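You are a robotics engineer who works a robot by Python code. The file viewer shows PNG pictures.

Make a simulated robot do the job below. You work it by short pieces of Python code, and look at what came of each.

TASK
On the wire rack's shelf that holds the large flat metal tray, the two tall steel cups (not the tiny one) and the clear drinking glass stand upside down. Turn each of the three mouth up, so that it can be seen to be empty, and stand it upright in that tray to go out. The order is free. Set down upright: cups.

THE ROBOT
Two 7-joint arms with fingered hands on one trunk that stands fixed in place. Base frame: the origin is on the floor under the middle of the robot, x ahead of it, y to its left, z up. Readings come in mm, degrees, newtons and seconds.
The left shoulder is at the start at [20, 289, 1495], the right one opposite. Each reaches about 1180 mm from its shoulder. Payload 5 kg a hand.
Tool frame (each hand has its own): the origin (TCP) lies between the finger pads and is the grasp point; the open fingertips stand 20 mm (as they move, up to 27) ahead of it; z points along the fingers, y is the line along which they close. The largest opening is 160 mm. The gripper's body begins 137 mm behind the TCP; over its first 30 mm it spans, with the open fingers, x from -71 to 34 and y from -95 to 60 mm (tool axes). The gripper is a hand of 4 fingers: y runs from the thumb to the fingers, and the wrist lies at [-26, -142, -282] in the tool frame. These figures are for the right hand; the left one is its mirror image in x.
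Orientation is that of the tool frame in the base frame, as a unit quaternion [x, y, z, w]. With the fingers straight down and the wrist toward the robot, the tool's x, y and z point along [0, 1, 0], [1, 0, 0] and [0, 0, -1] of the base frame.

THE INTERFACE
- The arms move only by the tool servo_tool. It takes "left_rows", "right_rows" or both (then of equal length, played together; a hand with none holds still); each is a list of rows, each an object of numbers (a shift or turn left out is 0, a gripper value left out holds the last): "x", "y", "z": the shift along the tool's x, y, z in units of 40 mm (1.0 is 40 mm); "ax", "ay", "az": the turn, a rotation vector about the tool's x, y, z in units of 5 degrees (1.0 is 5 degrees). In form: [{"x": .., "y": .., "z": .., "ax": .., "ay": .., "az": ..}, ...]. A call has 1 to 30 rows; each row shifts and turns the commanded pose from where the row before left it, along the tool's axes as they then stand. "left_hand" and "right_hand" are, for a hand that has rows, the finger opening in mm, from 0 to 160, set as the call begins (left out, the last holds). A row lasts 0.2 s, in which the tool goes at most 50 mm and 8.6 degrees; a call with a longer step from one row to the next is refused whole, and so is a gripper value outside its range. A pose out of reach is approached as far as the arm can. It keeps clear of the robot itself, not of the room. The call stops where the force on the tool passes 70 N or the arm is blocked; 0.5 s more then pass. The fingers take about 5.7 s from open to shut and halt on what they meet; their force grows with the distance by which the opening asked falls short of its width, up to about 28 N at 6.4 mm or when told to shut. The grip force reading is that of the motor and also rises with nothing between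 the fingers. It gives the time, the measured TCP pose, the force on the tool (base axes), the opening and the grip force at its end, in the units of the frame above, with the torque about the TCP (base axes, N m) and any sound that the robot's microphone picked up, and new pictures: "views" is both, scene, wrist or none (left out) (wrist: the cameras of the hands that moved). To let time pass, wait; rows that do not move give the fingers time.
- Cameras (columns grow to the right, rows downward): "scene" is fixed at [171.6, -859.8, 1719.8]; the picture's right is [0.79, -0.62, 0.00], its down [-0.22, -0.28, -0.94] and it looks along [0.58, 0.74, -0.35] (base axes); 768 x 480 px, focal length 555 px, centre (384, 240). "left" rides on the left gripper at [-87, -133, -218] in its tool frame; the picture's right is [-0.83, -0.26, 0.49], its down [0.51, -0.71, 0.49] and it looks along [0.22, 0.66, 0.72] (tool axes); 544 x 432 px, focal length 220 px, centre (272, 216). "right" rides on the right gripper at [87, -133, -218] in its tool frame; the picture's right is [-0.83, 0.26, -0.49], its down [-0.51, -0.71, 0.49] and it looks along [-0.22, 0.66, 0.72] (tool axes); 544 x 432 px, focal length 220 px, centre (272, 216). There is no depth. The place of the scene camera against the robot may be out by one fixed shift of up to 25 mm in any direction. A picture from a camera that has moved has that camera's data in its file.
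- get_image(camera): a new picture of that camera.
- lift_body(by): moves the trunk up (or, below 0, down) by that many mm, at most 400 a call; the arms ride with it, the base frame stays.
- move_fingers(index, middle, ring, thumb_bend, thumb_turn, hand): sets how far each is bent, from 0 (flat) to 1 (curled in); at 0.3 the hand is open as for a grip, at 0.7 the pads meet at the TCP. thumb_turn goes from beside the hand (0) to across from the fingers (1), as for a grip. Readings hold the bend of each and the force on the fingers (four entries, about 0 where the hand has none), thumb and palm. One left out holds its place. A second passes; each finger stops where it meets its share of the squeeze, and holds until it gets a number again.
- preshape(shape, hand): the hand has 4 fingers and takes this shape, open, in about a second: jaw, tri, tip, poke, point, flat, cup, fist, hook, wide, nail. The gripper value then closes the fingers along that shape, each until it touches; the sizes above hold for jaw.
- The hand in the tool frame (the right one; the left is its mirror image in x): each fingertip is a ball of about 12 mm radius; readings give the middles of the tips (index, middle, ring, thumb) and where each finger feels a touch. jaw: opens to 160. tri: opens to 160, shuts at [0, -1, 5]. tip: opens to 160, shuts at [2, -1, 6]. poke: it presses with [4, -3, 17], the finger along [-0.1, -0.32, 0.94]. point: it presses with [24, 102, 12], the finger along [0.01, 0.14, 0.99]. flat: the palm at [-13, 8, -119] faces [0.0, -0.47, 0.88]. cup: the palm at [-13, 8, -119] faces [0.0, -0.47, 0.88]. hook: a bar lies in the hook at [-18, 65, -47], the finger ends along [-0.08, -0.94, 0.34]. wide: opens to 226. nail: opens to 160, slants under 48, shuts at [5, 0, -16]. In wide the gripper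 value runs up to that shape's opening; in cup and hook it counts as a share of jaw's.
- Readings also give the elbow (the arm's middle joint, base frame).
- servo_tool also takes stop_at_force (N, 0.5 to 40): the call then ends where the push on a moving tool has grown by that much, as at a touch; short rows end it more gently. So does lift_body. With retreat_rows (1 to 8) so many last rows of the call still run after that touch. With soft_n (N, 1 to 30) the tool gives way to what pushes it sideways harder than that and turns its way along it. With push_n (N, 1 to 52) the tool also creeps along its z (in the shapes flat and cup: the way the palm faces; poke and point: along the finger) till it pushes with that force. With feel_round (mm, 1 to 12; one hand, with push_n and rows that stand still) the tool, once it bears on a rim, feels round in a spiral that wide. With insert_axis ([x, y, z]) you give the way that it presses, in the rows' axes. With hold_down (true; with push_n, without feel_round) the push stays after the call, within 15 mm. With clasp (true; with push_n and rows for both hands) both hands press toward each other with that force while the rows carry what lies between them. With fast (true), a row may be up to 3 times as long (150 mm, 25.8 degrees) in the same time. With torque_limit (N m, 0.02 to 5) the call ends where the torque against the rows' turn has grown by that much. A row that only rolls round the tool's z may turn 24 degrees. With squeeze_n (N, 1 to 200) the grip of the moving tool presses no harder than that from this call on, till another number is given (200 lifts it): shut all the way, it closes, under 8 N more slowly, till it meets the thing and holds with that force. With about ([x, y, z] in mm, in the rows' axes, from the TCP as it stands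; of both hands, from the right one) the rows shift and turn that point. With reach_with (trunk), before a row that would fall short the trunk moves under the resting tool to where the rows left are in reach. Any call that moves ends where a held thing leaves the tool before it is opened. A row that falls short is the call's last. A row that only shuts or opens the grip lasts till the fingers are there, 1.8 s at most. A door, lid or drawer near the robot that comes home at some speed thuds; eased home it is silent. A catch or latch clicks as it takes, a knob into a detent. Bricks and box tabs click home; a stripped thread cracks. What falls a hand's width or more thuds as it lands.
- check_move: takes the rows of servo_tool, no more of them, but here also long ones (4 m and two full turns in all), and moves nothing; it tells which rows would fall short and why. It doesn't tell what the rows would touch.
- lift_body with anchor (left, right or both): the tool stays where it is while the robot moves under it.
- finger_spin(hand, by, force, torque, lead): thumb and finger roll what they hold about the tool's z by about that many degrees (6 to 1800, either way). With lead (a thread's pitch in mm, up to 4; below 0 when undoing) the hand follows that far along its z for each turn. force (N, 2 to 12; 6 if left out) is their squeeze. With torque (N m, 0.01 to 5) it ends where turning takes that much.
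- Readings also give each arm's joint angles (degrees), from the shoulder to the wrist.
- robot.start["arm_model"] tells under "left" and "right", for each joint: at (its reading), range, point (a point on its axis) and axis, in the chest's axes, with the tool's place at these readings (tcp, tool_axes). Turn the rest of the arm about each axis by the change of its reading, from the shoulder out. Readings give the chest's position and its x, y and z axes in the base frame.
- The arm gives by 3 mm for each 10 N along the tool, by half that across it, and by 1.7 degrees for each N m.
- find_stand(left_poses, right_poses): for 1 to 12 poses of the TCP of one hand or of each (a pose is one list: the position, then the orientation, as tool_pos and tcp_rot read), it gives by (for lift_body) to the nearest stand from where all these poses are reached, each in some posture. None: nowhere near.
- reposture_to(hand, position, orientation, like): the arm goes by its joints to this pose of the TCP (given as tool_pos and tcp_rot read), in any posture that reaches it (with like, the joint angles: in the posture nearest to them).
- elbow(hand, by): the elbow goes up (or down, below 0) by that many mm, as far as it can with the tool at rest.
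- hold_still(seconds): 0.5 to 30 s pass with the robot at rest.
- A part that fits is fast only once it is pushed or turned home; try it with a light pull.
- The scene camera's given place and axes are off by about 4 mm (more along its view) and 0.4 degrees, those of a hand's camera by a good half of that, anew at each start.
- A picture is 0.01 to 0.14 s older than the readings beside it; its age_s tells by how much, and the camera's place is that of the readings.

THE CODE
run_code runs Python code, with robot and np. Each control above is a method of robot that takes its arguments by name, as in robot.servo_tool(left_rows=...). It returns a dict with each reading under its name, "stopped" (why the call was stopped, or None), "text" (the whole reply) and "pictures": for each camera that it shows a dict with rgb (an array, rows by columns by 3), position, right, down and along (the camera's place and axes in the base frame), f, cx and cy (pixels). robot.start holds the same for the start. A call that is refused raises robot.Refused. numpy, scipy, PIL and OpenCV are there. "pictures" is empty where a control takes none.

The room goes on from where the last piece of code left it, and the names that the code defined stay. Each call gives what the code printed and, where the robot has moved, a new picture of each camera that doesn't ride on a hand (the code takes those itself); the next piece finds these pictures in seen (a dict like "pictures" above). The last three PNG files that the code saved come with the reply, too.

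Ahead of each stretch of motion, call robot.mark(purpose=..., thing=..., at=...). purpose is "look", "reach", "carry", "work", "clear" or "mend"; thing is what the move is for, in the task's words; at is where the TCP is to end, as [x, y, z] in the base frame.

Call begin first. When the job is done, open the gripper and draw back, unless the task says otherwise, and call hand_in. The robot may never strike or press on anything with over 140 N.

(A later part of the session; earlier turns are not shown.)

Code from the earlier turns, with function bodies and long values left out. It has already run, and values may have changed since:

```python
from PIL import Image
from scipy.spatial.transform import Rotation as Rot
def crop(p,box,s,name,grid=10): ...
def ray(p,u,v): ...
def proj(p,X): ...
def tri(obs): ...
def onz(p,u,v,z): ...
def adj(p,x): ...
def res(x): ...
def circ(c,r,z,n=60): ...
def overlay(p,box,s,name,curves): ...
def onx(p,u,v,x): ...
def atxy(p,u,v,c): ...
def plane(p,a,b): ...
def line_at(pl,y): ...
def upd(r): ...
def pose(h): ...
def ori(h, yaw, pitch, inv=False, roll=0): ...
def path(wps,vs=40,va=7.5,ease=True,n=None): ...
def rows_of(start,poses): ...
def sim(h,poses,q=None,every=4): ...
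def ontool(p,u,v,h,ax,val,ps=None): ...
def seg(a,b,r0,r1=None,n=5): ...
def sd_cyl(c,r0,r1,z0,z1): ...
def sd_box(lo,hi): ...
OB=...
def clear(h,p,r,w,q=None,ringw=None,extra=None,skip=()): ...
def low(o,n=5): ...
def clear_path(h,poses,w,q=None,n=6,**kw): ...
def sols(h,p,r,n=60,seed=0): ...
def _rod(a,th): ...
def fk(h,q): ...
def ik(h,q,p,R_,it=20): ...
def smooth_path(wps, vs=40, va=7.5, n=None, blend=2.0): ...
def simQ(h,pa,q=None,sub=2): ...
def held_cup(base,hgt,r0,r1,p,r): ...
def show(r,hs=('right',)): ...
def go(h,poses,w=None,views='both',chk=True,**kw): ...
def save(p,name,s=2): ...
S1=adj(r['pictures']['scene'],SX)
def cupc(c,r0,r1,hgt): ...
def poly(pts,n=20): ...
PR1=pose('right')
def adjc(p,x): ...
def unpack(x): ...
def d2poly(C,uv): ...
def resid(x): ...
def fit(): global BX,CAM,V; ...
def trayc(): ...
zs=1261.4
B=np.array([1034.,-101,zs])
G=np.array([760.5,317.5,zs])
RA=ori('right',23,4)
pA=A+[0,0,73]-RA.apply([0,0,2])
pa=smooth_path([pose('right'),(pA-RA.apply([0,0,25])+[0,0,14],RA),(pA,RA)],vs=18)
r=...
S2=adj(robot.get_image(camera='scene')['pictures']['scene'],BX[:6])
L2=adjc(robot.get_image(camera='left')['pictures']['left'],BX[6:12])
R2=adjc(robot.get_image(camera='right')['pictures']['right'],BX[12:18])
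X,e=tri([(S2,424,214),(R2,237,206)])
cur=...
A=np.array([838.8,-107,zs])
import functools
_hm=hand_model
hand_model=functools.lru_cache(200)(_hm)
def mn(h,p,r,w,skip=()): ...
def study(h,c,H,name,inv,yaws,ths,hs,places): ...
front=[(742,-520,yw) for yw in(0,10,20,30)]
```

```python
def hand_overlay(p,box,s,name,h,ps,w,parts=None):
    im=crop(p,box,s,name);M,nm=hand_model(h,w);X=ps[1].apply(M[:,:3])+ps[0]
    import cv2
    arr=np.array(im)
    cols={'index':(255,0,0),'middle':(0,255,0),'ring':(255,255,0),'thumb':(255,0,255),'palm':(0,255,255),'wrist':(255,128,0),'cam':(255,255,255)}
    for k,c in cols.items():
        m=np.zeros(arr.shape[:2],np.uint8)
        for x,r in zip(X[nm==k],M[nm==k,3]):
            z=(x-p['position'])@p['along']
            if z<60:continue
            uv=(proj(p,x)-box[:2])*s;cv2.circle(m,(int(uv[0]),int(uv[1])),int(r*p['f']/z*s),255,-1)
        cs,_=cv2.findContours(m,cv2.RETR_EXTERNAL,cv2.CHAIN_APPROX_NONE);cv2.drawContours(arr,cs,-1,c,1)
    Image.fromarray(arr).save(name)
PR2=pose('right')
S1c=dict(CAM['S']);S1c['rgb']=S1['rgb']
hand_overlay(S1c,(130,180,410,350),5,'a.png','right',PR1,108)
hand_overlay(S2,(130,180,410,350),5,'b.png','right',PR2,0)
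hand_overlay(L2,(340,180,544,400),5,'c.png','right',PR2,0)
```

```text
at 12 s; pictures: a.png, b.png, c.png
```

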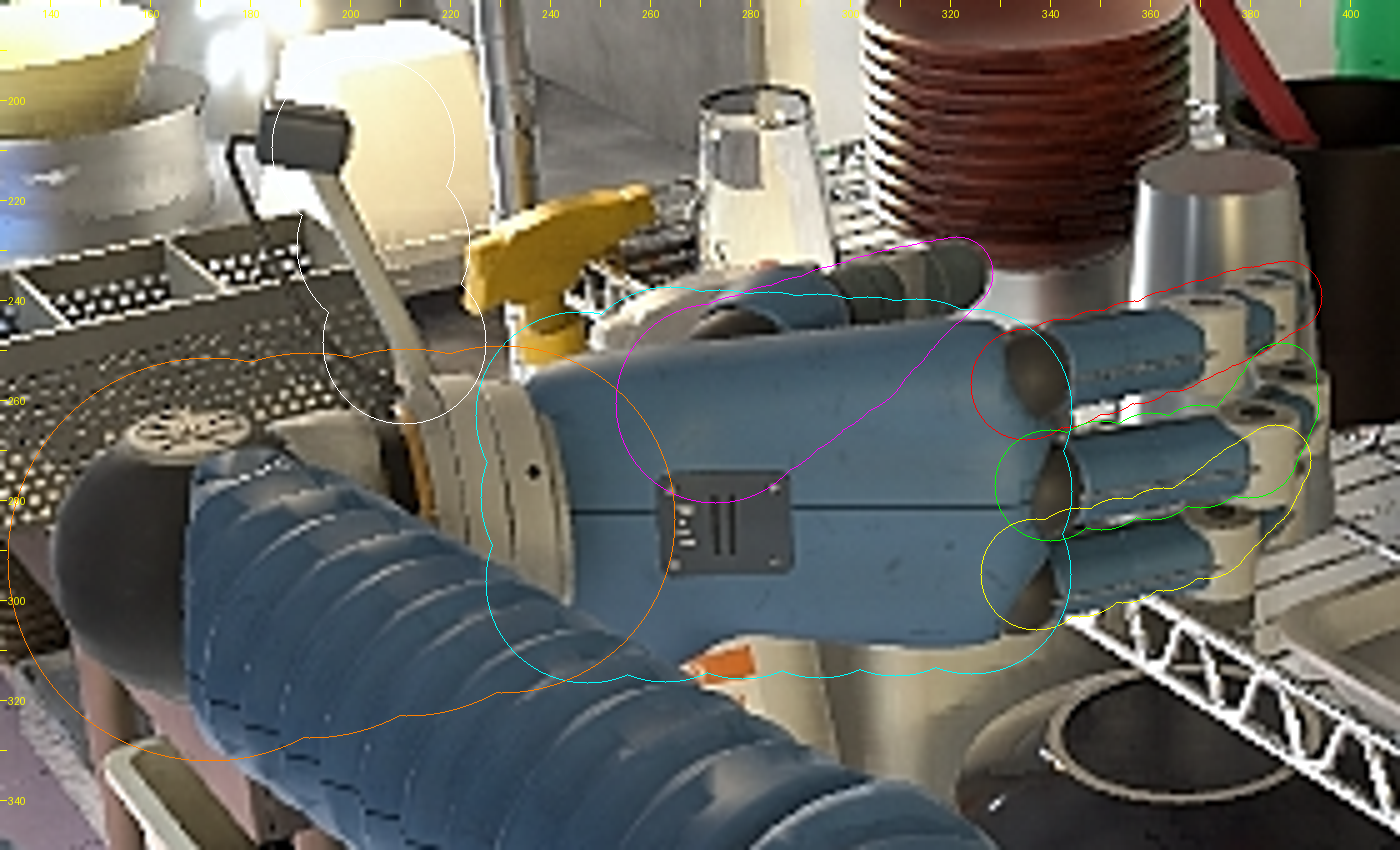

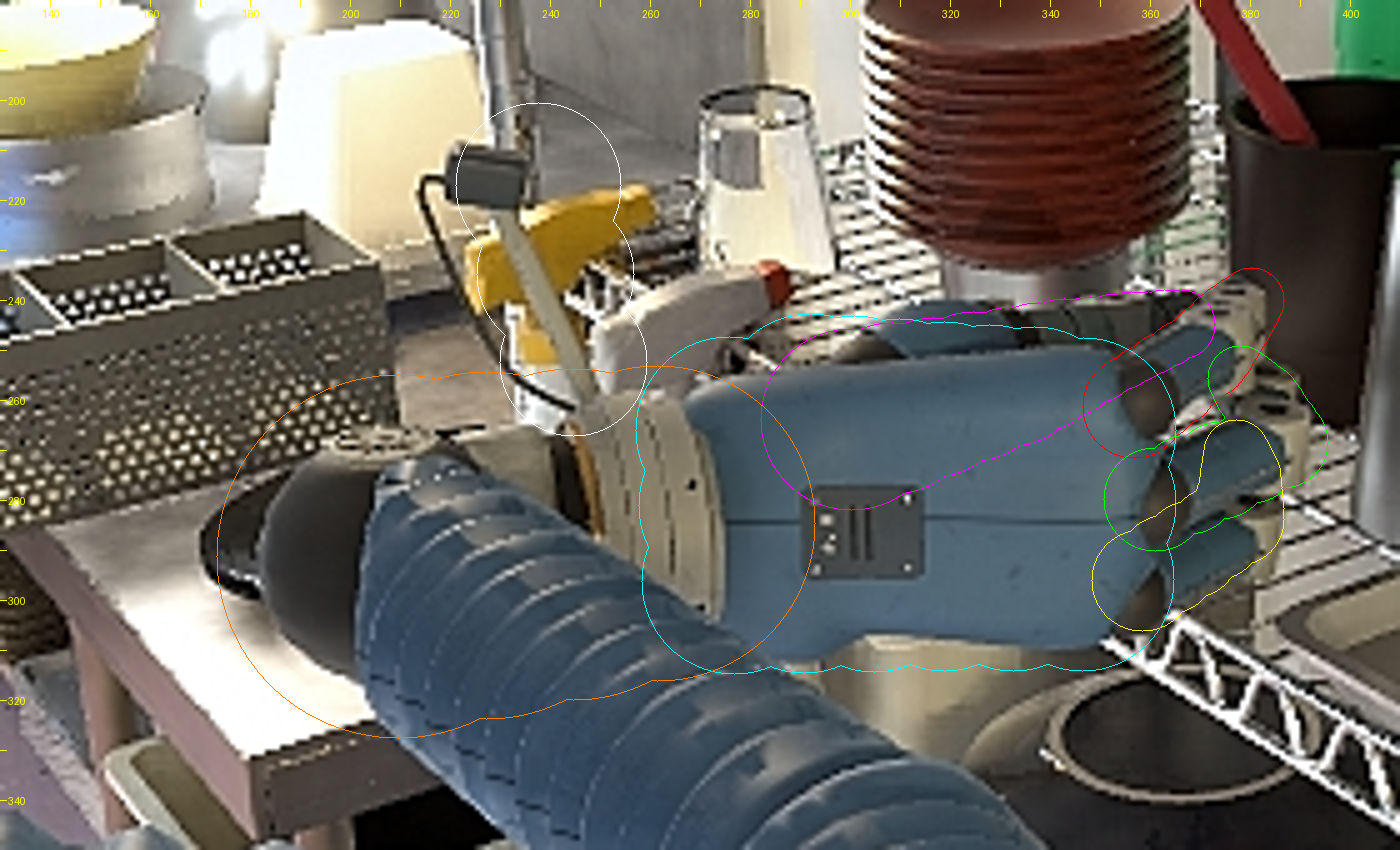

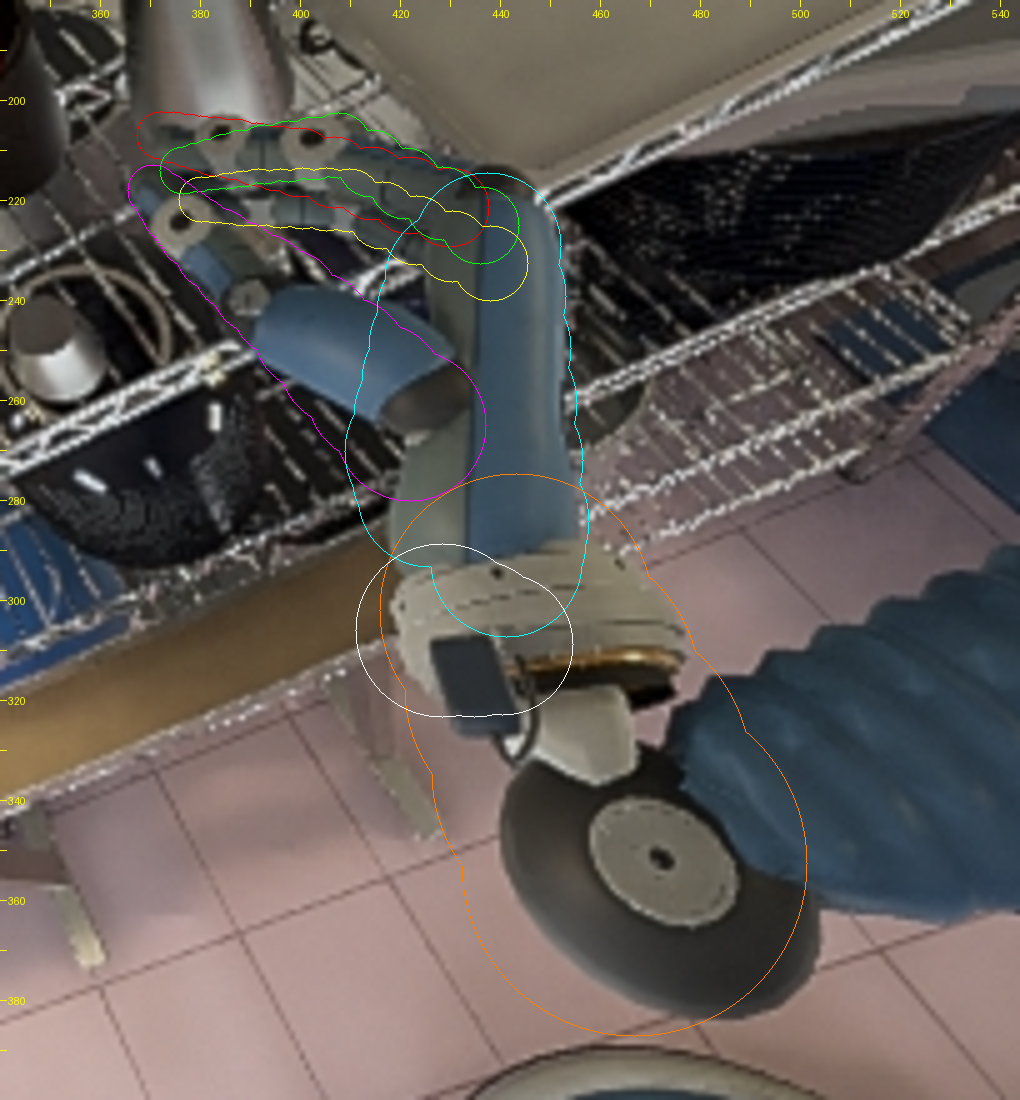

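```python
def _hm(h,w,ringw=None):
    out=[];nm=[]
    def fing(name,js,rad,tipy,discs):
        js=np.array(js,float);b=js[0];v=js[-1]-b;Ln=np.hypot(v[1],v[2]);tz=js[-1][2]+(1 if name!='thumb' else 2)
        v2=np.array([0,tipy-b[1],tz-b[2]]);sc=np.linalg.norm(v2)/Ln
        a=np.arctan2(v[1],v[2])-np.arctan2(v2[1],v2[2])
        js=b+Rot.from_rotvec([a,0,0]).apply(js-b)*[1,sc,sc]
        bul=np.sign(tipy)*(160-min(w,160))/160*7;js[1,1]+=bul;js[2,1]+=bul*.8
        for i in range(3):
            s=seg(js[i],js[i+1],rad[i],rad[i+1],7);out.extend(s);nm.extend([name]*len(s))
        for j,(hw,rr) in zip((1,2),discs):
            for sx in(-1,1):
                for an in np.arange(0,6.28,.785):
                    out.append(np.r_[js[j]+[sx*(hw-1),(rr-1)*np.cos(an),(rr-1)*np.sin(an)],1]);nm.append(name)
    fing('index',[(11,45,-118),(11,68,-58),(11,82,-21),(11,92,5)],[18,14,13,12.5],w/2+12,[(16,14),(14.5,13)])
    fing('middle',[(-19,50,-120),(-19,100,-66),(-19,97,-22),(-19,92,6)],[18,14,13,12.5],w/2+12,[(16,14),(14.5,13)])
    fing('ring',[(-48,48,-125),(-48,87,-70),(-48,92,-28),(-48,93,0)],[18,14,13,12.5],(w if ringw is None else ringw)/2+13,[(16,14),(14.5,13)])
    fing('thumb',[(2,-45,-154),(0,-69,-83),(0,-86,-30),(0,-93,3)],[32,22,15,14],-w/2-13,[(25,13),(17,15)])
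    for x in(-45,-19,7):
        for a,b in [((x,32,-135),(x,-70,-215)),((x,10,-135),(x,-66,-175))]:
            s=seg(a,b,28,n=8);out.extend(s);nm.extend(['palm']*8)
    s=seg((-26,-85,-208),(-26,-142,-282),54,56,4);out.extend(s);nm.extend(['wrist']*4)
    s=seg((30,-120,-235),(87,-140,-228),22,26,3);out.extend(s);nm.extend(['cam']*3)
    out=np.array(out)
    if h=='left':out[:,0]*=-1
    return out,np.array(nm)
hand_model=functools.lru_cache(200)(_hm)
for y in(-20,-15,-10,-5,0):
    for hh in(44,48):
        print(y,hh,low(clear('right',A+[0,0,hh],ori('right',y,0,True),98),5))
for th in(0,-3,-6):
  for hh in (46,50,54):
    print(th,hh,low(clear('right',A+[0,0,hh],ori('right',-10,th,True),98,skip=('A',)),2),[mn('right',np.array([x,-520,1264+141-hh]),ori('right',y,-th),98) for x,y in((750,0),(790,0),(750,20),(790,20))])
print('natural, yaw>60');study('right',A,141,'A',False,(75,90,105),(6,12,18),range(60,100,2),front)
RAi=ori('right',-10,0,True);pAi=A+[0,0,47]
p0,r0=pose('right')
w1=[(p0,r0),(p0-r0.apply([0,0,50])+[0,0,35],r0),(np.array([660,-100,1420.]),ori('right',8,15,roll=-90)),(pAi-RAi.apply([0,0,130])+[0,0,45],RAi),(pAi-RAi.apply([0,0,75])+[0,0,25],RAi)]
pa=smooth_path(w1);print(len(pa));sim('right',pa+[(pAi,RAi)]);print(clear_path('right',pa,98))
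print(robot.check_move(right_rows=rows_of(pose('right'),w1[1:]+[(pAi,RAi)]))['text'])
```

```text
-20 44 [('pot', (0.6, 'middle')), ('rimL', (1.5, 'thumb')), ('A', (6.4, 'index')), ('shelf', (9.0, 'palm')), ('floor', (28.8, 'thumb'))]
-20 48 [('pot', (0.5, 'middle')), ('rimL', (5.4, 'thumb')), ('A', (6.8, 'index')), ('shelf', (13.0, 'palm')), ('floor', (32.3, 'thumb'))]
-15 44 [('rimL', (1.4, 'thumb')), ('pot', (4.5, 'middle')), ('A', (6.4, 'index')), ('shelf', (9.0, 'palm')), ('rimF', (22.8, 'thumb'))]
-15 48 [('pot', (4.4, 'middle')), ('rimL', (5.4, 'thumb')), ('A', (6.8, 'index')), ('shelf', (13.0, 'palm')), ('rimF', (24.4, 'thumb'))]
-10 44 [('rimL', (1.4, 'thumb')), ('A', (6.4, 'index')), ('pot', (8.7, 'middle')), ('shelf', (9.0, 'palm')), ('rimF', (13.2, 'thumb'))]
-10 48 [('rimL', (5.4, 'thumb')), ('A', (6.8, 'index')), ('pot', (8.5, 'middle')), ('shelf', (13.0, 'palm')), ('rimF', (15.0, 'thumb'))]
-5 44 [('rimL', (0.8, 'thumb')), ('rimF', (3.3, 'thumb')), ('A', (6.4, 'index')), ('shelf', (9.0, 'palm')), ('pot', (11.9, 'middle'))]
-5 48 [('rimL', (0.8, 'thumb')), ('rimF', (5.6, 'thumb')), ('A', (6.8, 'index')), ('pot', (11.7, 'middle')), ('shelf', (13.0, 'palm'))]
0 44 [('rimF', (-6.9, 'thumb')), ('rimL', (-6.9, 'thumb')), ('A', (6.4, 'index')), ('shelf', (9.0, 'palm')), ('pot', (14.1, 'middle'))]
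0 48 [('rimF', (-4.1, 'thumb')), ('rimL', (-4.1, 'thumb')), ('A', (6.8, 'index')), ('shelf', (13.0, 'palm')), ('pot', (14.0, 'middle'))]
0 46 [('rimL', (3.4, 'thumb')), ('pot', (8.6, 'middle'))] [(8.0, 'rimF', 'ring'), (7.4, 'rimF', 'ring'), (8.0, 'rimR', 'ring'), (1.5, 'rimF', 'palm')]
0 50 [('rimL', (7.4, 'thumb')), ('pot', (8.5, 'middle'))] [(4.0, 'rimF', 'ring'), (3.4, 'rimF', 'ring'), (4.0, 'rimR', 'ring'), (-2.1, 'rimF', 'palm')]
0 54 [('pot', (8.3, 'middle')), ('rimL', (9.6, 'thumb'))] [(0.0, 'rimF', 'ring'), (-0.6, 'rimF', 'ring'), (0.0, 'rimR', 'ring'), (-5.6, 'rimF', 'palm')]
-3 46 [('rimL', (1.4, 'thumb')), ('shelf', (3.0, 'palm'))] [(10.8, 'rimF', 'ring'), (13.0, 'rimF', 'ring'), (11.1, 'rimR', 'ring'), (8.9, 'rimF', 'palm')]
-3 50 [('rimL', (5.4, 'thumb')), ('shelf', (6.9, 'palm'))] [(6.8, 'rimF', 'ring'), (9.0, 'rimF', 'ring'), (7.1, 'rimR', 'ring'), (5.2, 'rimF', 'palm')]
-3 54 [('rimL', (8.4, 'thumb')), ('pot', (8.8, 'middle'))] [(2.8, 'rimF', 'ring'), (5.0, 'rimF', 'ring'), (3.1, 'rimR', 'ring'), (1.6, 'rimF', 'palm')]
-6 46 [('shelf', (-5.3, 'palm')), ('rimL', (-0.5, 'thumb'))] [(13.8, 'rimF', 'ring'), (17.7, 'rimF', 'ring'), (14.2, 'rimR', 'ring'), (14.2, 'rimR', 'ring')]
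-6 50 [('shelf', (-1.3, 'palm')), ('rimL', (3.5, 'thumb'))] [(9.8, 'rimF', 'ring'), (13.9, 'rimF', 'ring'), (10.2, 'rimR', 'ring'), (10.2, 'rimR', 'ring')]
-6 54 [('shelf', (2.6, 'palm')), ('rimL', (7.2, 'thumb'))] [(5.8, 'rimF', 'ring'), (9.9, 'rimF', 'ring'), (6.2, 'rimR', 'ring'), (6.2, 'rimR', 'ring')]
natural, yaw>60
(1.9, 6, 84, ((3.3, 'rimL', 'ring'), 105), ((1.9, 'rimF', 'thumb'), (742, -520, 10)))
(3.3, 12, 76, ((3.3, 'rimL', 'ring'), 105), ((3.6, 'rimF', 'index'), (742, -520, 0)))
(1.9, 18, 68, ((1.9, 'rimL', 'ring'), 105), ((3.6, 'rimF', 'index'), (742, -520, 0)))
28
0 [ 70.  25.  89. 119. -17. 109.  -2.] el [ 426. -446. 1349.] wr [ 427.  -32. 1342.] 
4 [ 79.  29.  80. 128. -21. 115. -19.] el [ 430. -474. 1408.] wr [ 383.  -66. 1352.] 
8 [ 90.  32.  66. 132. -27. 113. -39.] el [ 429. -495. 1478.] wr [ 371. -108. 1342.] 
12 [102.  34.  53. 137. -32. 108. -58.] el [ 415. -513. 1553.] wr [ 361. -156. 1349.] 
16 [113.  32.  41. 137. -32.  99. -76.] el [ 405. -503. 1619.] wr [ 372. -184. 1356.] 
20 [121.  25.  33. 135. -28.  91. -93.] el [ 401. -460. 1681.] wr [ 389. -191. 1366.] 
24 [ 128.   15.   27.  133.  -20.   83. -110.] el [ 395. -388. 1737.] wr [ 404. -182. 1377.] 
28 [ 122.   12.   22.  112.  -24.   69. -107.] el [ 424. -366. 1696.] wr [ 536. -198. 1335.] 
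[('rimL', (10.1, 'ring', 0)), ('rimF', (11.1, 'ring', 0)), ('A', (16.5, 'middle', 0)), ('shelf', (26.9, 'ring', 0)), ('tiny', (34.5, 'middle', 27)), ('floor', (36.3, 'ring', 0))]
every row is in reach
right fingertips at the last pose, as now bent (base frame): [[846.0, -100.0, 1298.0], [845.0, -100.0, 1327.0], [841.0, -98.0, 1356.0], [840.0, -118.0, 1308.0]]
at 12 s; pictures: scene
```

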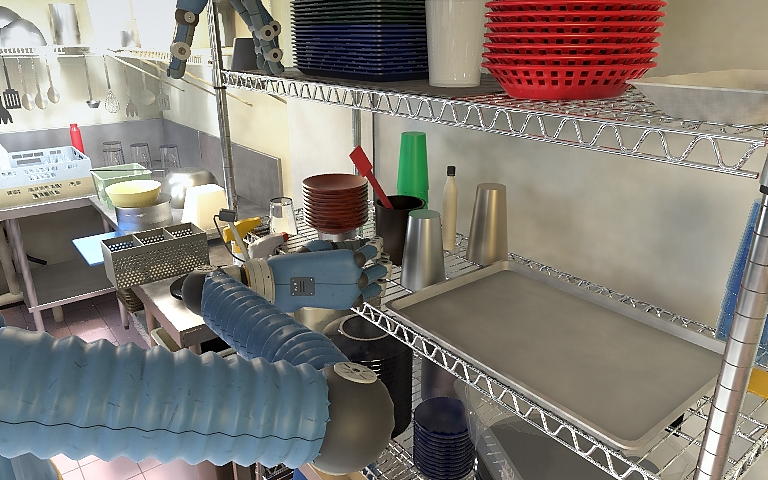

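```python
CMD={h:pose(h) for h in('left','right')}
def go(h,poses,w=None,views='both',chk=True,**kw):
    rows=rows_of(CMD[h],poses)
    if chk:
        c=robot.check_move(**{h+'_rows':rows})['text'].split('\n')[0]
        assert c.startswith('every row'),c
    a={h+'_rows':rows}
    if w is not None:a[h+'_hand']=w
    r=upd(robot.servo_tool(views=views,**a,**kw));show(r,(h,))
    CMD[h]=poses[-1] if r['stopped'] is None else pose(h)
    print('  off',pose(h)[0]-poses[-1][0],np.degrees((pose(h)[1]*poses[-1][1].inv()).as_rotvec()).round(2).tolist());return r
def cam(r,c):
    p=r['pictures'][c];return adj(p,BX[:6]) if c=='scene' else adjc(p,BX[6:12] if c=='left' else BX[12:18])
def snap(c):return cam(robot.get_image(camera=c),c)
RAi=ori('right',-10,-3,True);pAi=A+[0,0,51]
p0,r0=pose('right')
w1=[(p0,r0),(p0-r0.apply([0,0,45])+[0,5,35],r0),(np.array([675,-90,1410.]),ori('right',8,12,roll=-90)),(pAi-RAi.apply([0,0,130])+[0,0,55],RAi),(pAi-RAi.apply([0,0,72])+[0,0,30],RAi)]
pa=smooth_path(w1);print(len(pa),clear_path('right',pa,98))
RpA=ori('right',8,3);ppA=np.array([785,-505,1264+141-51.])
w2=[(pAi,RAi),(pAi+[-10,-5,40],RAi),(np.array([755,-170,1400.]),ori('right',-4,2,roll=-165)),(np.array([730,-320,1430.]),ori('right',8,15,roll=-90)),(np.array([765,-480,1410.]),ori('right',8,4,roll=-10)),(ppA+[0,0,25],RpA),(ppA,RpA)]
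Q,E=simQ('right',pa+[(pAi,RAi)]);pb=smooth_path(w2);print(len(pb));sim('right',pb,Q[-1])
print(clear_path('right',pb[2:-2],80,Q[-1],extra=held_cup(A,141,45,31,pAi,RAi),skip=('A',)))
c=robot.check_move(right_rows=rows_of(pose('right'),w1[1:]+w2))['text'];print(c);assert c.startswith('every')
robot.mark(purpose='mend',thing='near tall steel cup',at=pAi.tolist())
r=go('right',pa,98)
cur=cupc(A,45,30.3,141)+cupc(B,46,30.4,158.5)+cupc((732,50.6,zs),25,18,45.5)+cupc((886.8,21,zs),49,54,122)+[trayc()]
R3raw=r['pictures']['right'];PR3=pose('right')
overlay(cam(r,'right'),(0,0,544,432),3,'a.png',cur);overlay(snap('left'),(300,110,544,330),6,'b.png',cur)
```

```text
28 [('rimL', (12.2, 'ring', 0)), ('rimF', (13.1, 'ring', 0)), ('A', (16.5, 'middle', 0)), ('shelf', (28.0, 'ring', 0)), ('spat', (35.6, 'ring', 25)), ('tiny', (35.9, 'thumb', 0))]
28
0 [ 124.   10.   20.  114.  -24.   72. -107.] el [ 418. -354. 1711.] wr [ 531. -201. 1343.] 
4 [133.  29.  16. 128. -42.  73. -90.] el [ 343. -497. 1739.] wr [ 462. -304. 1393.] 
8 [130.  44.  19. 128. -48.  77. -70.] el [ 307. -588. 1682.] wr [ 448. -350. 1374.] 
12 [128.  55.  23. 129. -48.  78. -49.] el [ 262. -648. 1629.] wr [ 433. -380. 1364.] 
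16 [120.  61.  31. 128. -42.  84. -29.] el [ 246. -671. 1583.] wr [ 432. -387. 1347.] 
20 [113.  63.  40. 127. -29.  89.  -8.] el [ 246. -677. 1554.] wr [ 445. -380. 1345.] 
24 [110.  66.  49. 125. -13.  88.  11.] el [ 233. -686. 1541.] wr [ 463. -384. 1374.] 
27 [104.  66.  51. 120.  -9.  83.  24.] el [ 240. -684. 1524.] wr [ 485. -403. 1342.] 
[('rimL', (20.4, 'held', 0)), ('floor', (24.4, 'held', 23)), ('shelf', (27.0, 'held', 23)), ('spat', (47.1, 'middle', 0)), ('rimF', (48.1, 'held', 23)), ('rimR', (64.4, 'ring', 23))]
every row is in reach
right fingertips at the last pose, as now bent (base frame): [[792.0, -512.0, 1363.0], [790.0, -512.0, 1334.0], [785.0, -514.0, 1305.0], [787.0, -493.0, 1353.0]]
t 19.0 stopped None {"right joints allow a turn about the tool's z of": [360.0, -70.0]} chest [11.3, 0.8, 1494.6]
right {'tool_pos': [768.8, -95.2, 1335.4], 'tcp_rot': [0.06, 0.686, -0.06, 0.723], 'wrist_force': [-0.8, 1.4, 0.3], 'torque': [-0.01, -0.02, 0.0], 'width': 98.2, 'finger_force': 0.0, 'shape': 'jaw', 'bend': [0.46, 0.46, 0.46, 0.45, 0.99], 'finger forces': [0.1, 0.0, 0.0, 0.0, 0.1, 0.0], 'fingertips': [[11.4, 61.9, 7.3], [-19.2, 61.3, 5.9], [-47.9, 61.9, 0.7], [-0.7, -62.8, 5.3]], 'joint angles': [122.0, 17.6, 27.7, 123.3, -24.1, 75.8, -119.8], 'elbow': [401.4, -409.7, 1695.9]}
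  off [ 0.8 -0.7 -3.2] [0.25, -0.03, 0.27]
at 19 s; pictures: scene, a.png, b.png
```

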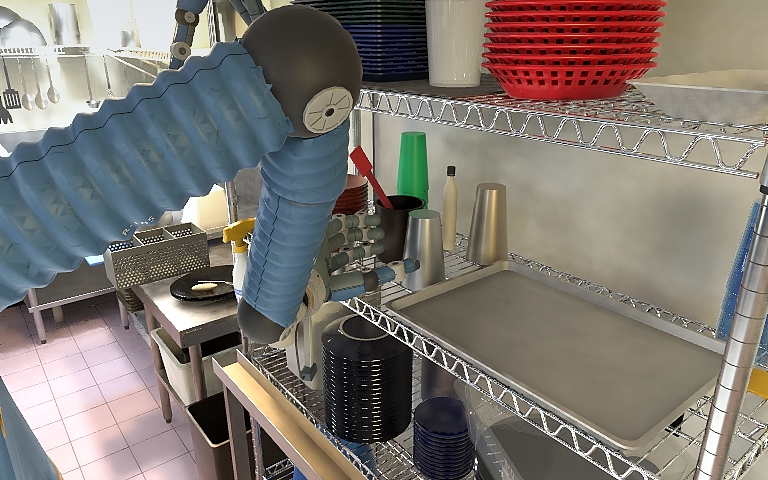

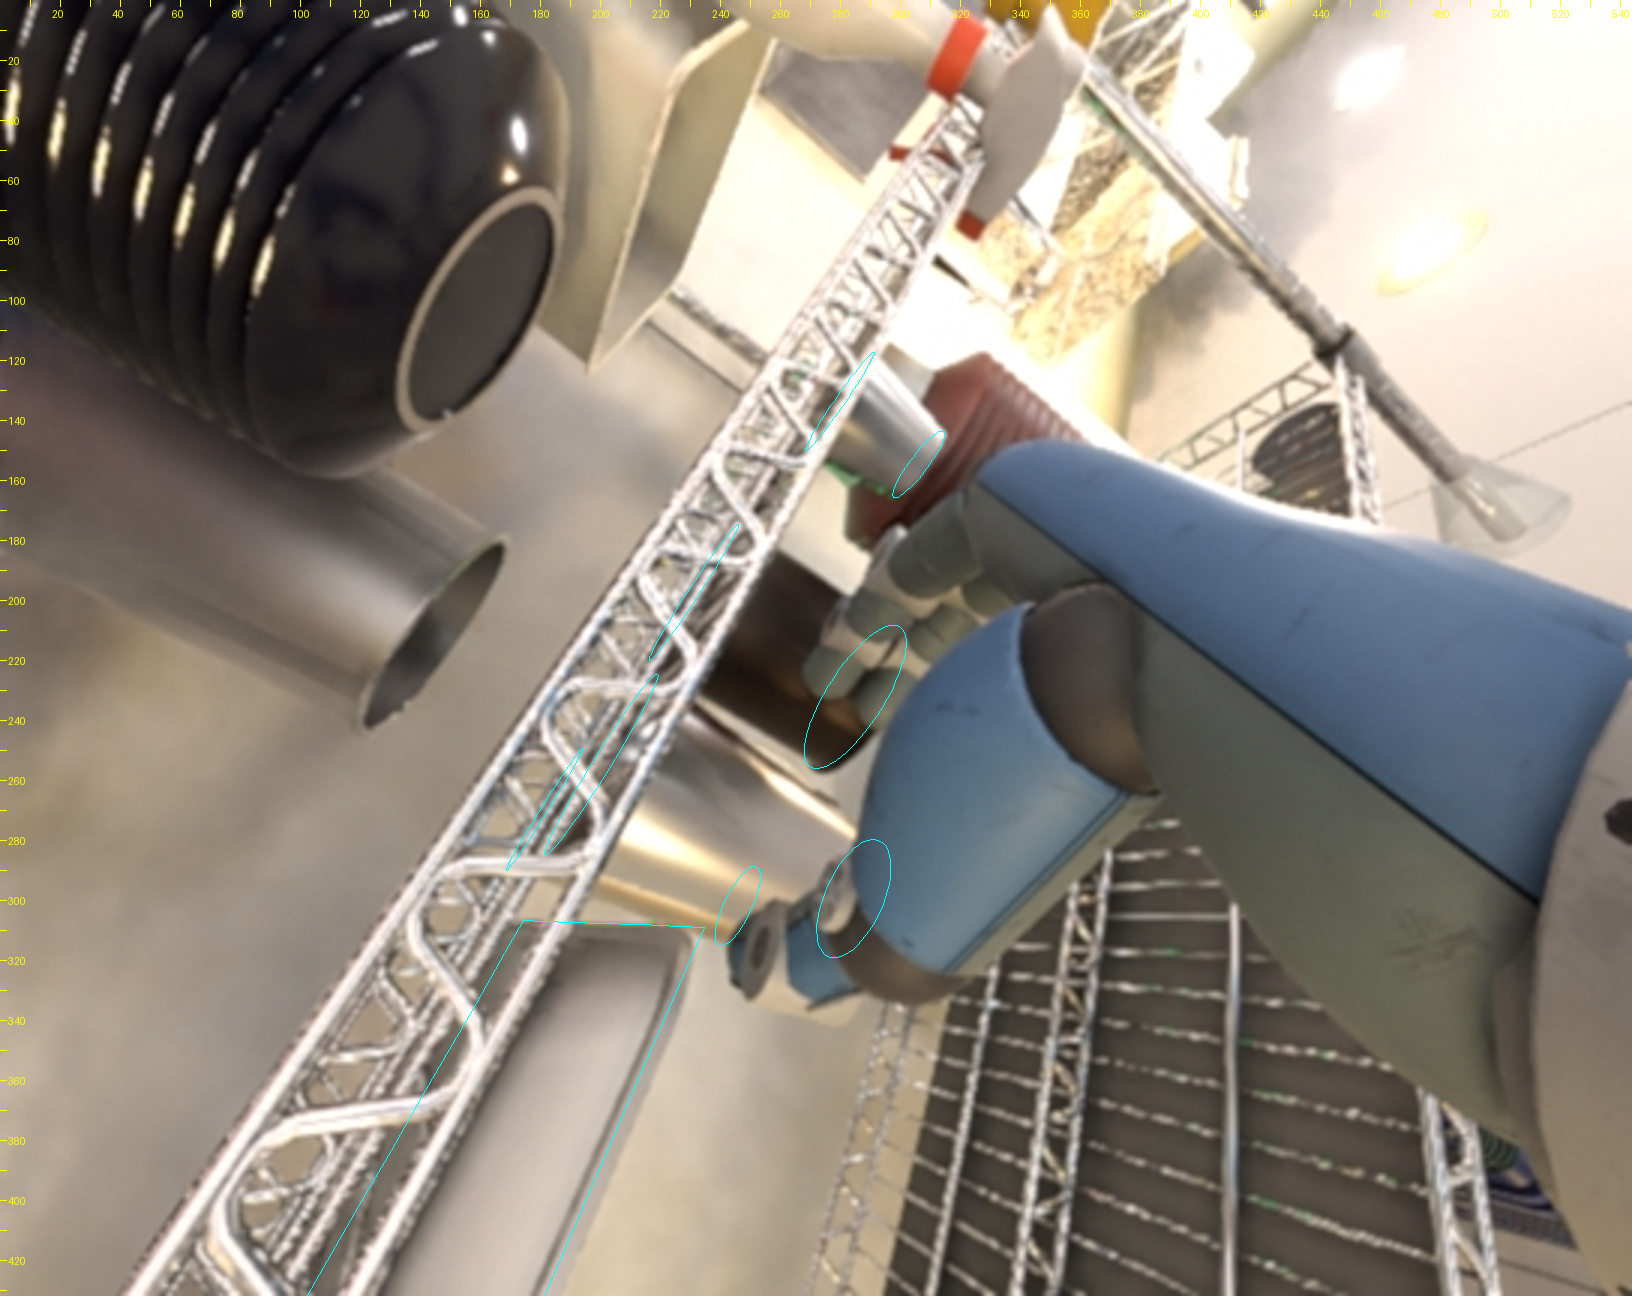

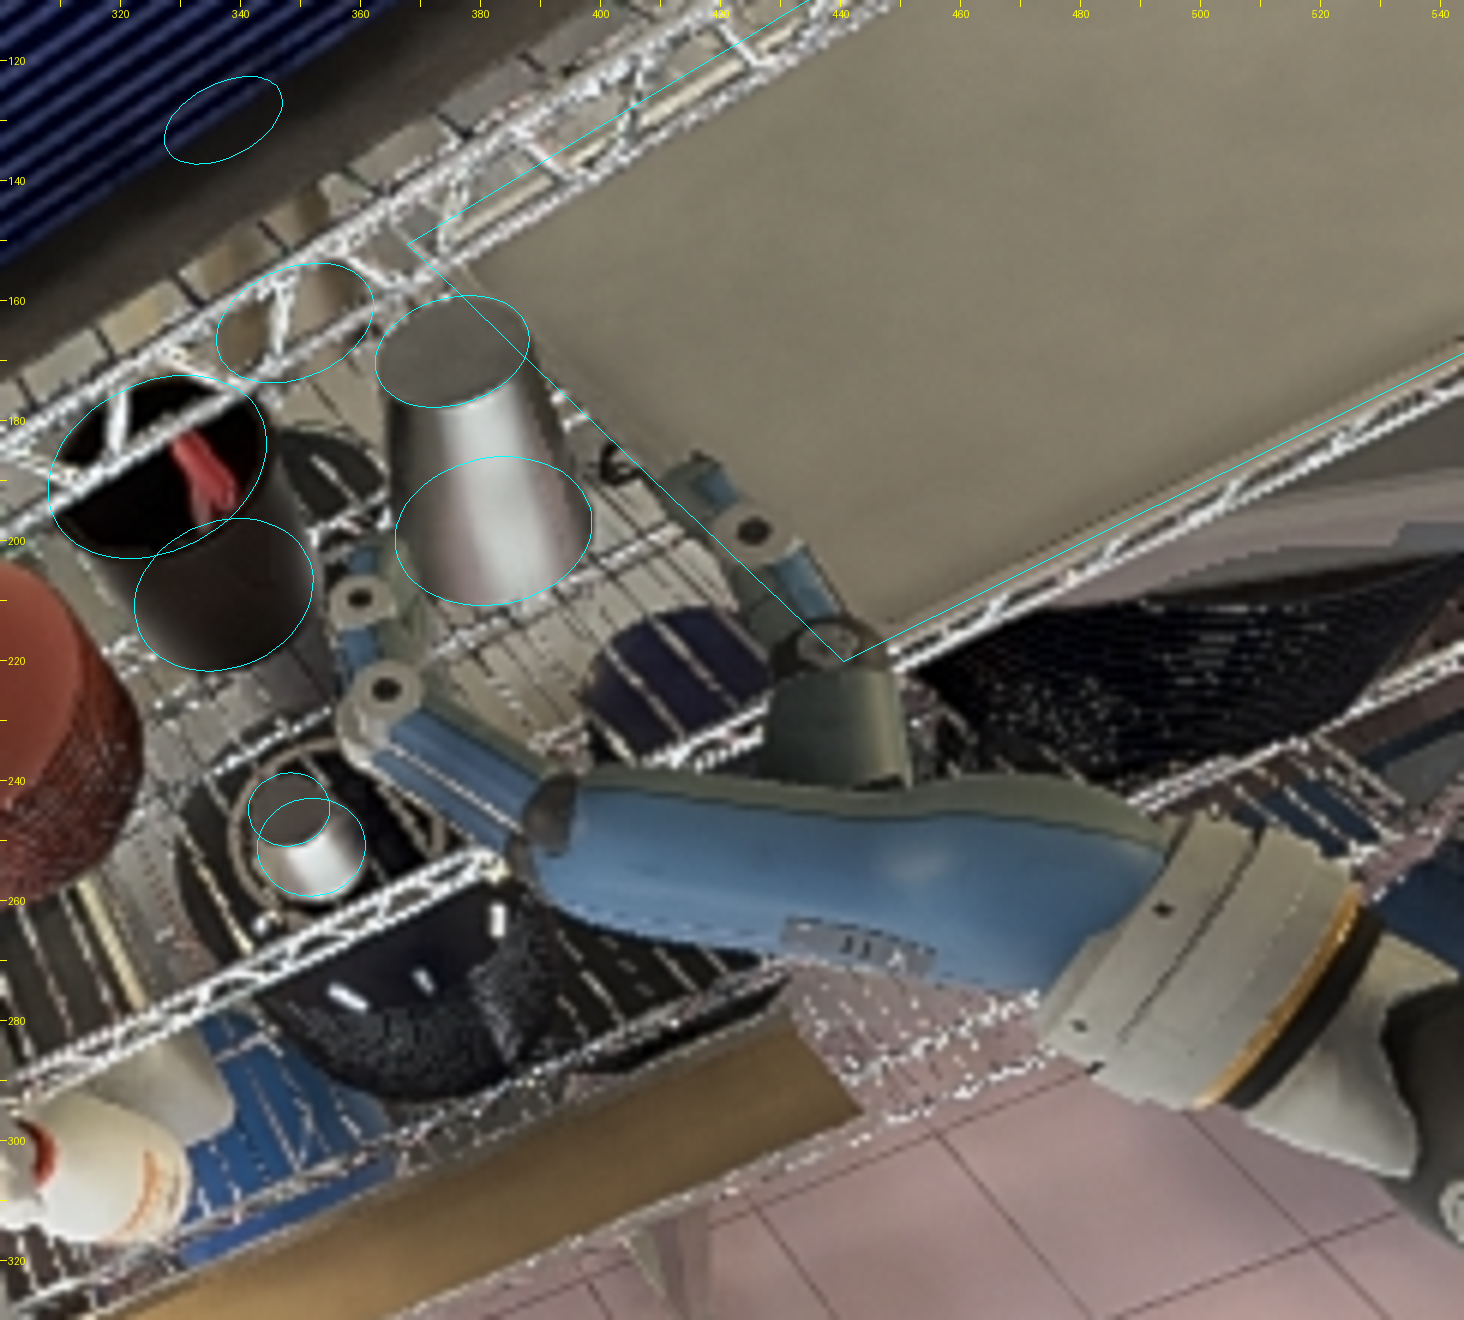

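```python
g=robot.get_image(camera='right');print(g.keys(),g.get('right_tool_pos'),g['pictures']['right']['position']-R3raw['position'])
pa=smooth_path([CMD['right'],(pAi-RAi.apply([0,0,18])+[0,0,13],RAi),(pAi+[0,0,1],RAi)],vs=14)
print(len(pa),clear_path('right',pa,98))
r=go('right',pa)
overlay(cam(r,'right'),(100,100,400,432),4,'a.png',cur);overlay(snap('left'),(300,110,544,330),6,'b.png',cur)
```

```text
dict_keys(['stopped', 'text', 'taken', 'pictures']) None [0. 0. 0.]
7 [('A', (7.2, 'index', 6)), ('rimL', (7.4, 'thumb', 6)), ('shelf', (8.9, 'palm', 6)), ('pot', (8.9, 'middle', 6)), ('rimF', (13.7, 'thumb', 6)), ('floor', (31.3, 'thumb', 6))]
t 21.5 stopped None {"right joints allow a turn about the tool's z of": [360.0, -70.0]} chest [11.1, 1.5, 1493.4]
right {'tool_pos': [838.7, -108.3, 1313.3], 'tcp_rot': [0.06, 0.686, -0.06, 0.723], 'wrist_force': [-0.1, -0.6, 0.4], 'torque': [0.01, 0.0, 0.01], 'width': 98.2, 'finger_force': 0.1, 'shape': 'jaw', 'bend': [0.46, 0.46, 0.46, 0.45, 0.99], 'finger forces': [0.0, 0.1, 0.0, 0.1, 0.0, 0.1], 'fingertips': [[11.4, 61.9, 7.3], [-19.2, 61.3, 5.9], [-47.9, 61.9, 0.7], [-0.7, -62.8, 5.3]], 'joint angles': [118.0, 17.1, 26.7, 111.7, -27.8, 69.2, -114.8], 'elbow': [415.7, -408.1, 1669.4]}
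  off [-0.1 -1.3 -0.1] [0.25, -0.03, 0.27]
at 21 s; pictures: scene, a.png, b.png
```

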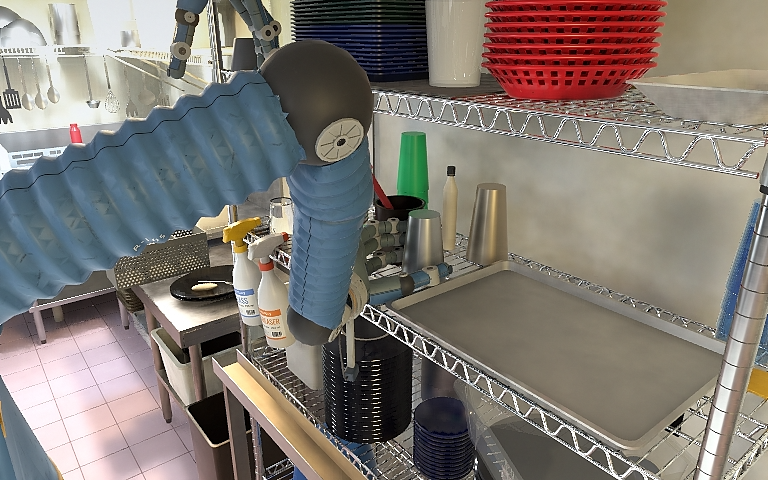

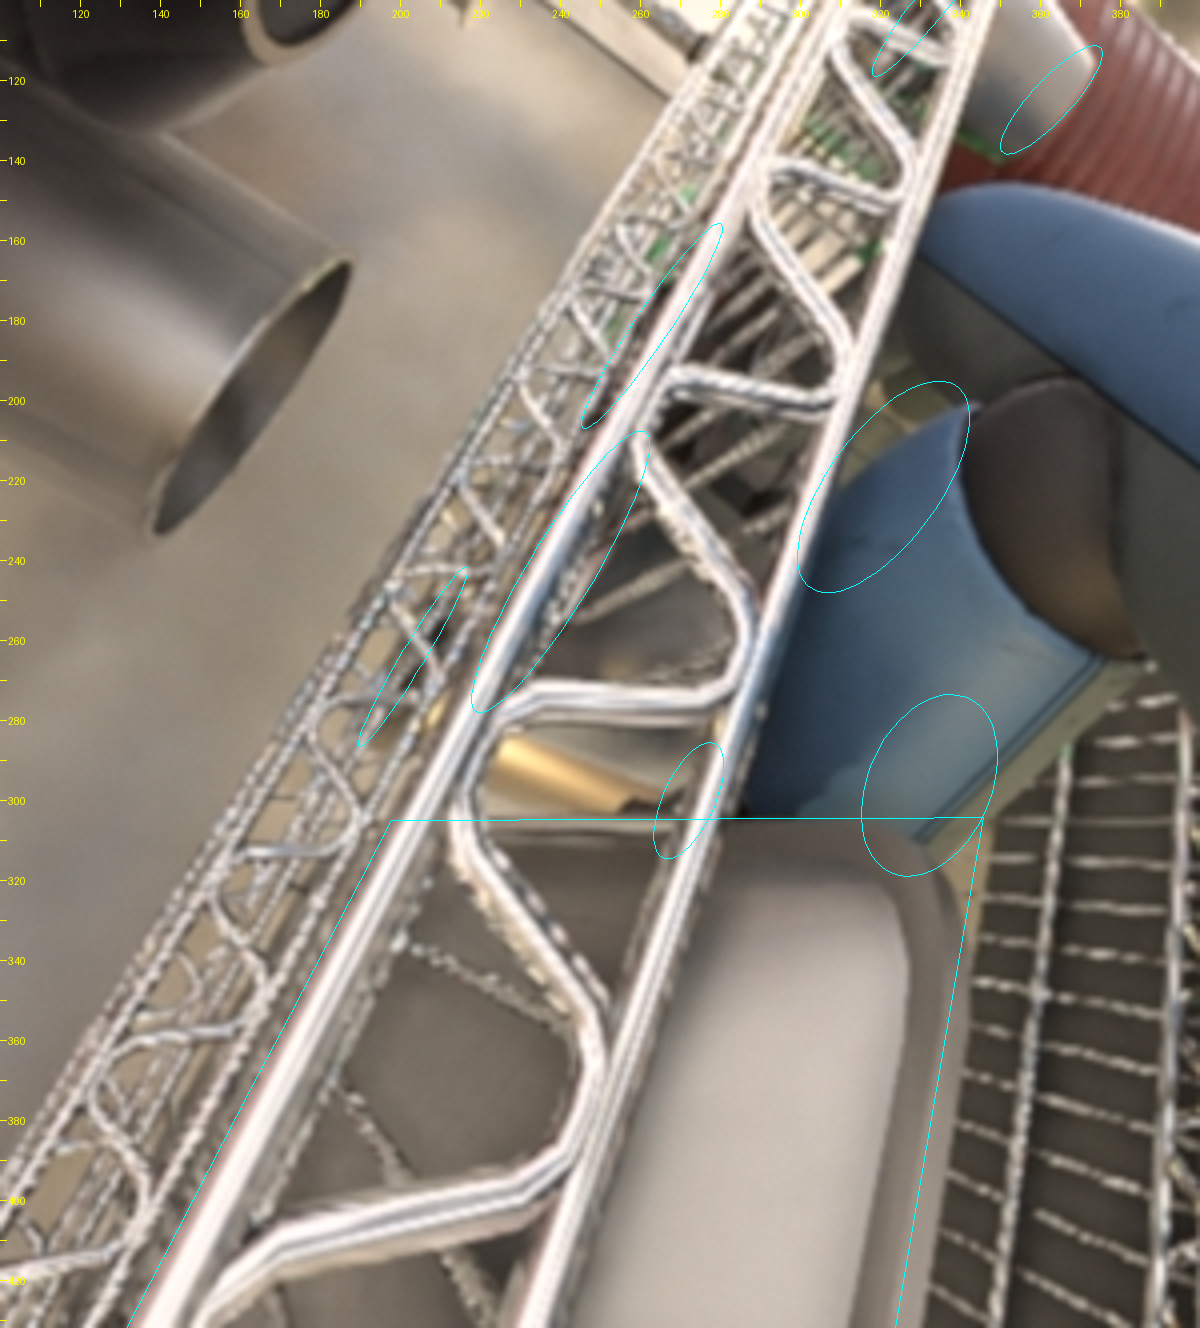

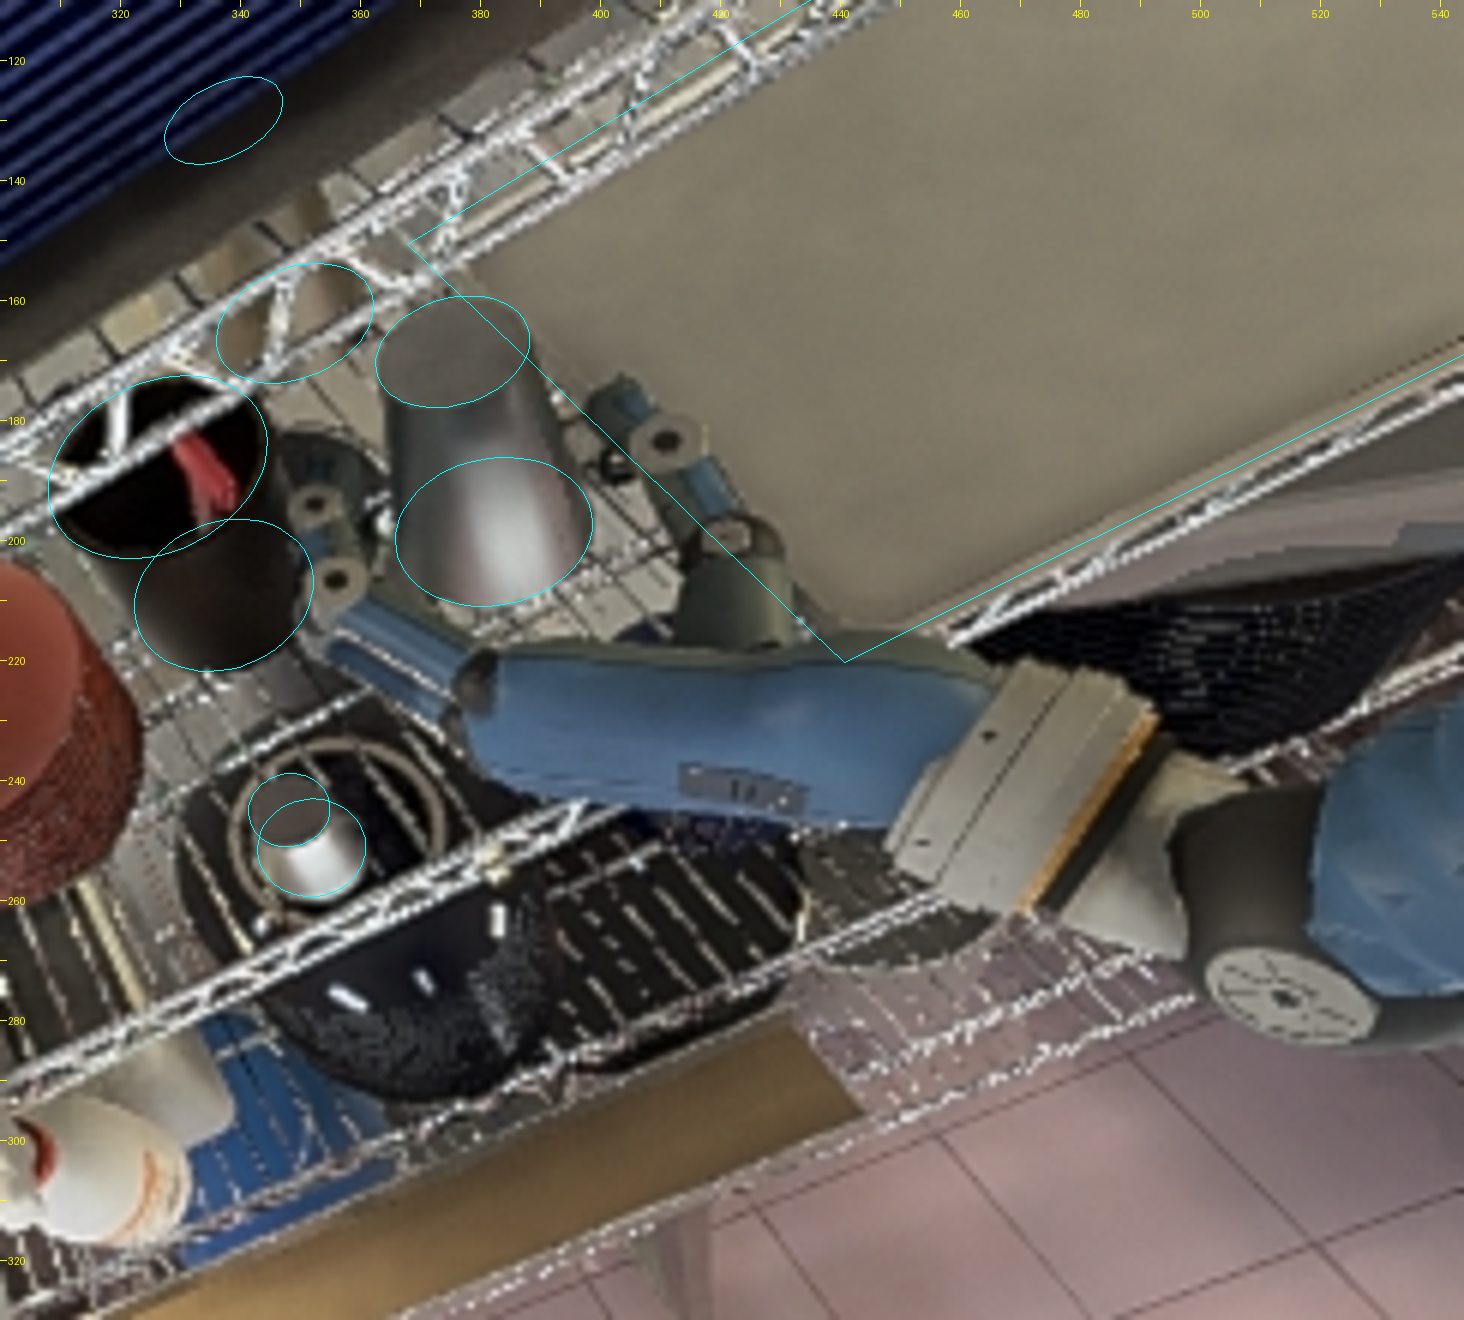

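```python
R4raw=r['pictures']['right']
robot.mark(purpose='reach',thing='near tall steel cup',at=pAi.tolist())
r=upd(robot.servo_tool(right_rows=[{}],right_hand=0,squeeze_n=18,views='both'));show(r)
overlay(cam(r,'scene'),(320,170,520,330),6,'a.png',cur);overlay(snap('left'),(300,110,544,330),6,'b.png',cur)
```

```text
t 23.4 stopped None {'left_mean force': [-0.25, -0.13, -0.1], 'right_mean force': [0.16, -0.3, 0.21], 'right_touch': [[11.5, 40.7, 1.5], [-18.7, 36.6, 3.2], [-47.0, 34.8, 2.1], [0.5, -40.1, 0.6]], "right joints allow a turn about the tool's z of": [360.0, -70.0]} chest [10.9, 1.5, 1493.4]
right {'tool_pos': [838.6, -108.2, 1313.6], 'tcp_rot': [0.059, 0.686, -0.061, 0.723], 'wrist_force': [0.9, 0.6, 0.0], 'torque': [-0.1, 0.0, 0.04], 'width': 70.3, 'finger_force': 17.9, 'shape': 'jaw', 'bend': [0.52, 0.53, 0.54, 0.52, 1.0], 'finger forces': [8.3, 5.6, 1.9, 0.0, 16.1, 0.1], 'fingertips': [[11.2, 49.4, 6.4], [-19.4, 45.9, 5.4], [-48.4, 45.6, -0.4], [-0.1, -49.7, 5.5]], 'joint angles': [118.1, 17.1, 26.6, 111.7, -27.7, 69.1, -114.9], 'elbow': [417.4, -408.9, 1670.0]}
at 23 s; pictures: scene, a.png, b.png
```

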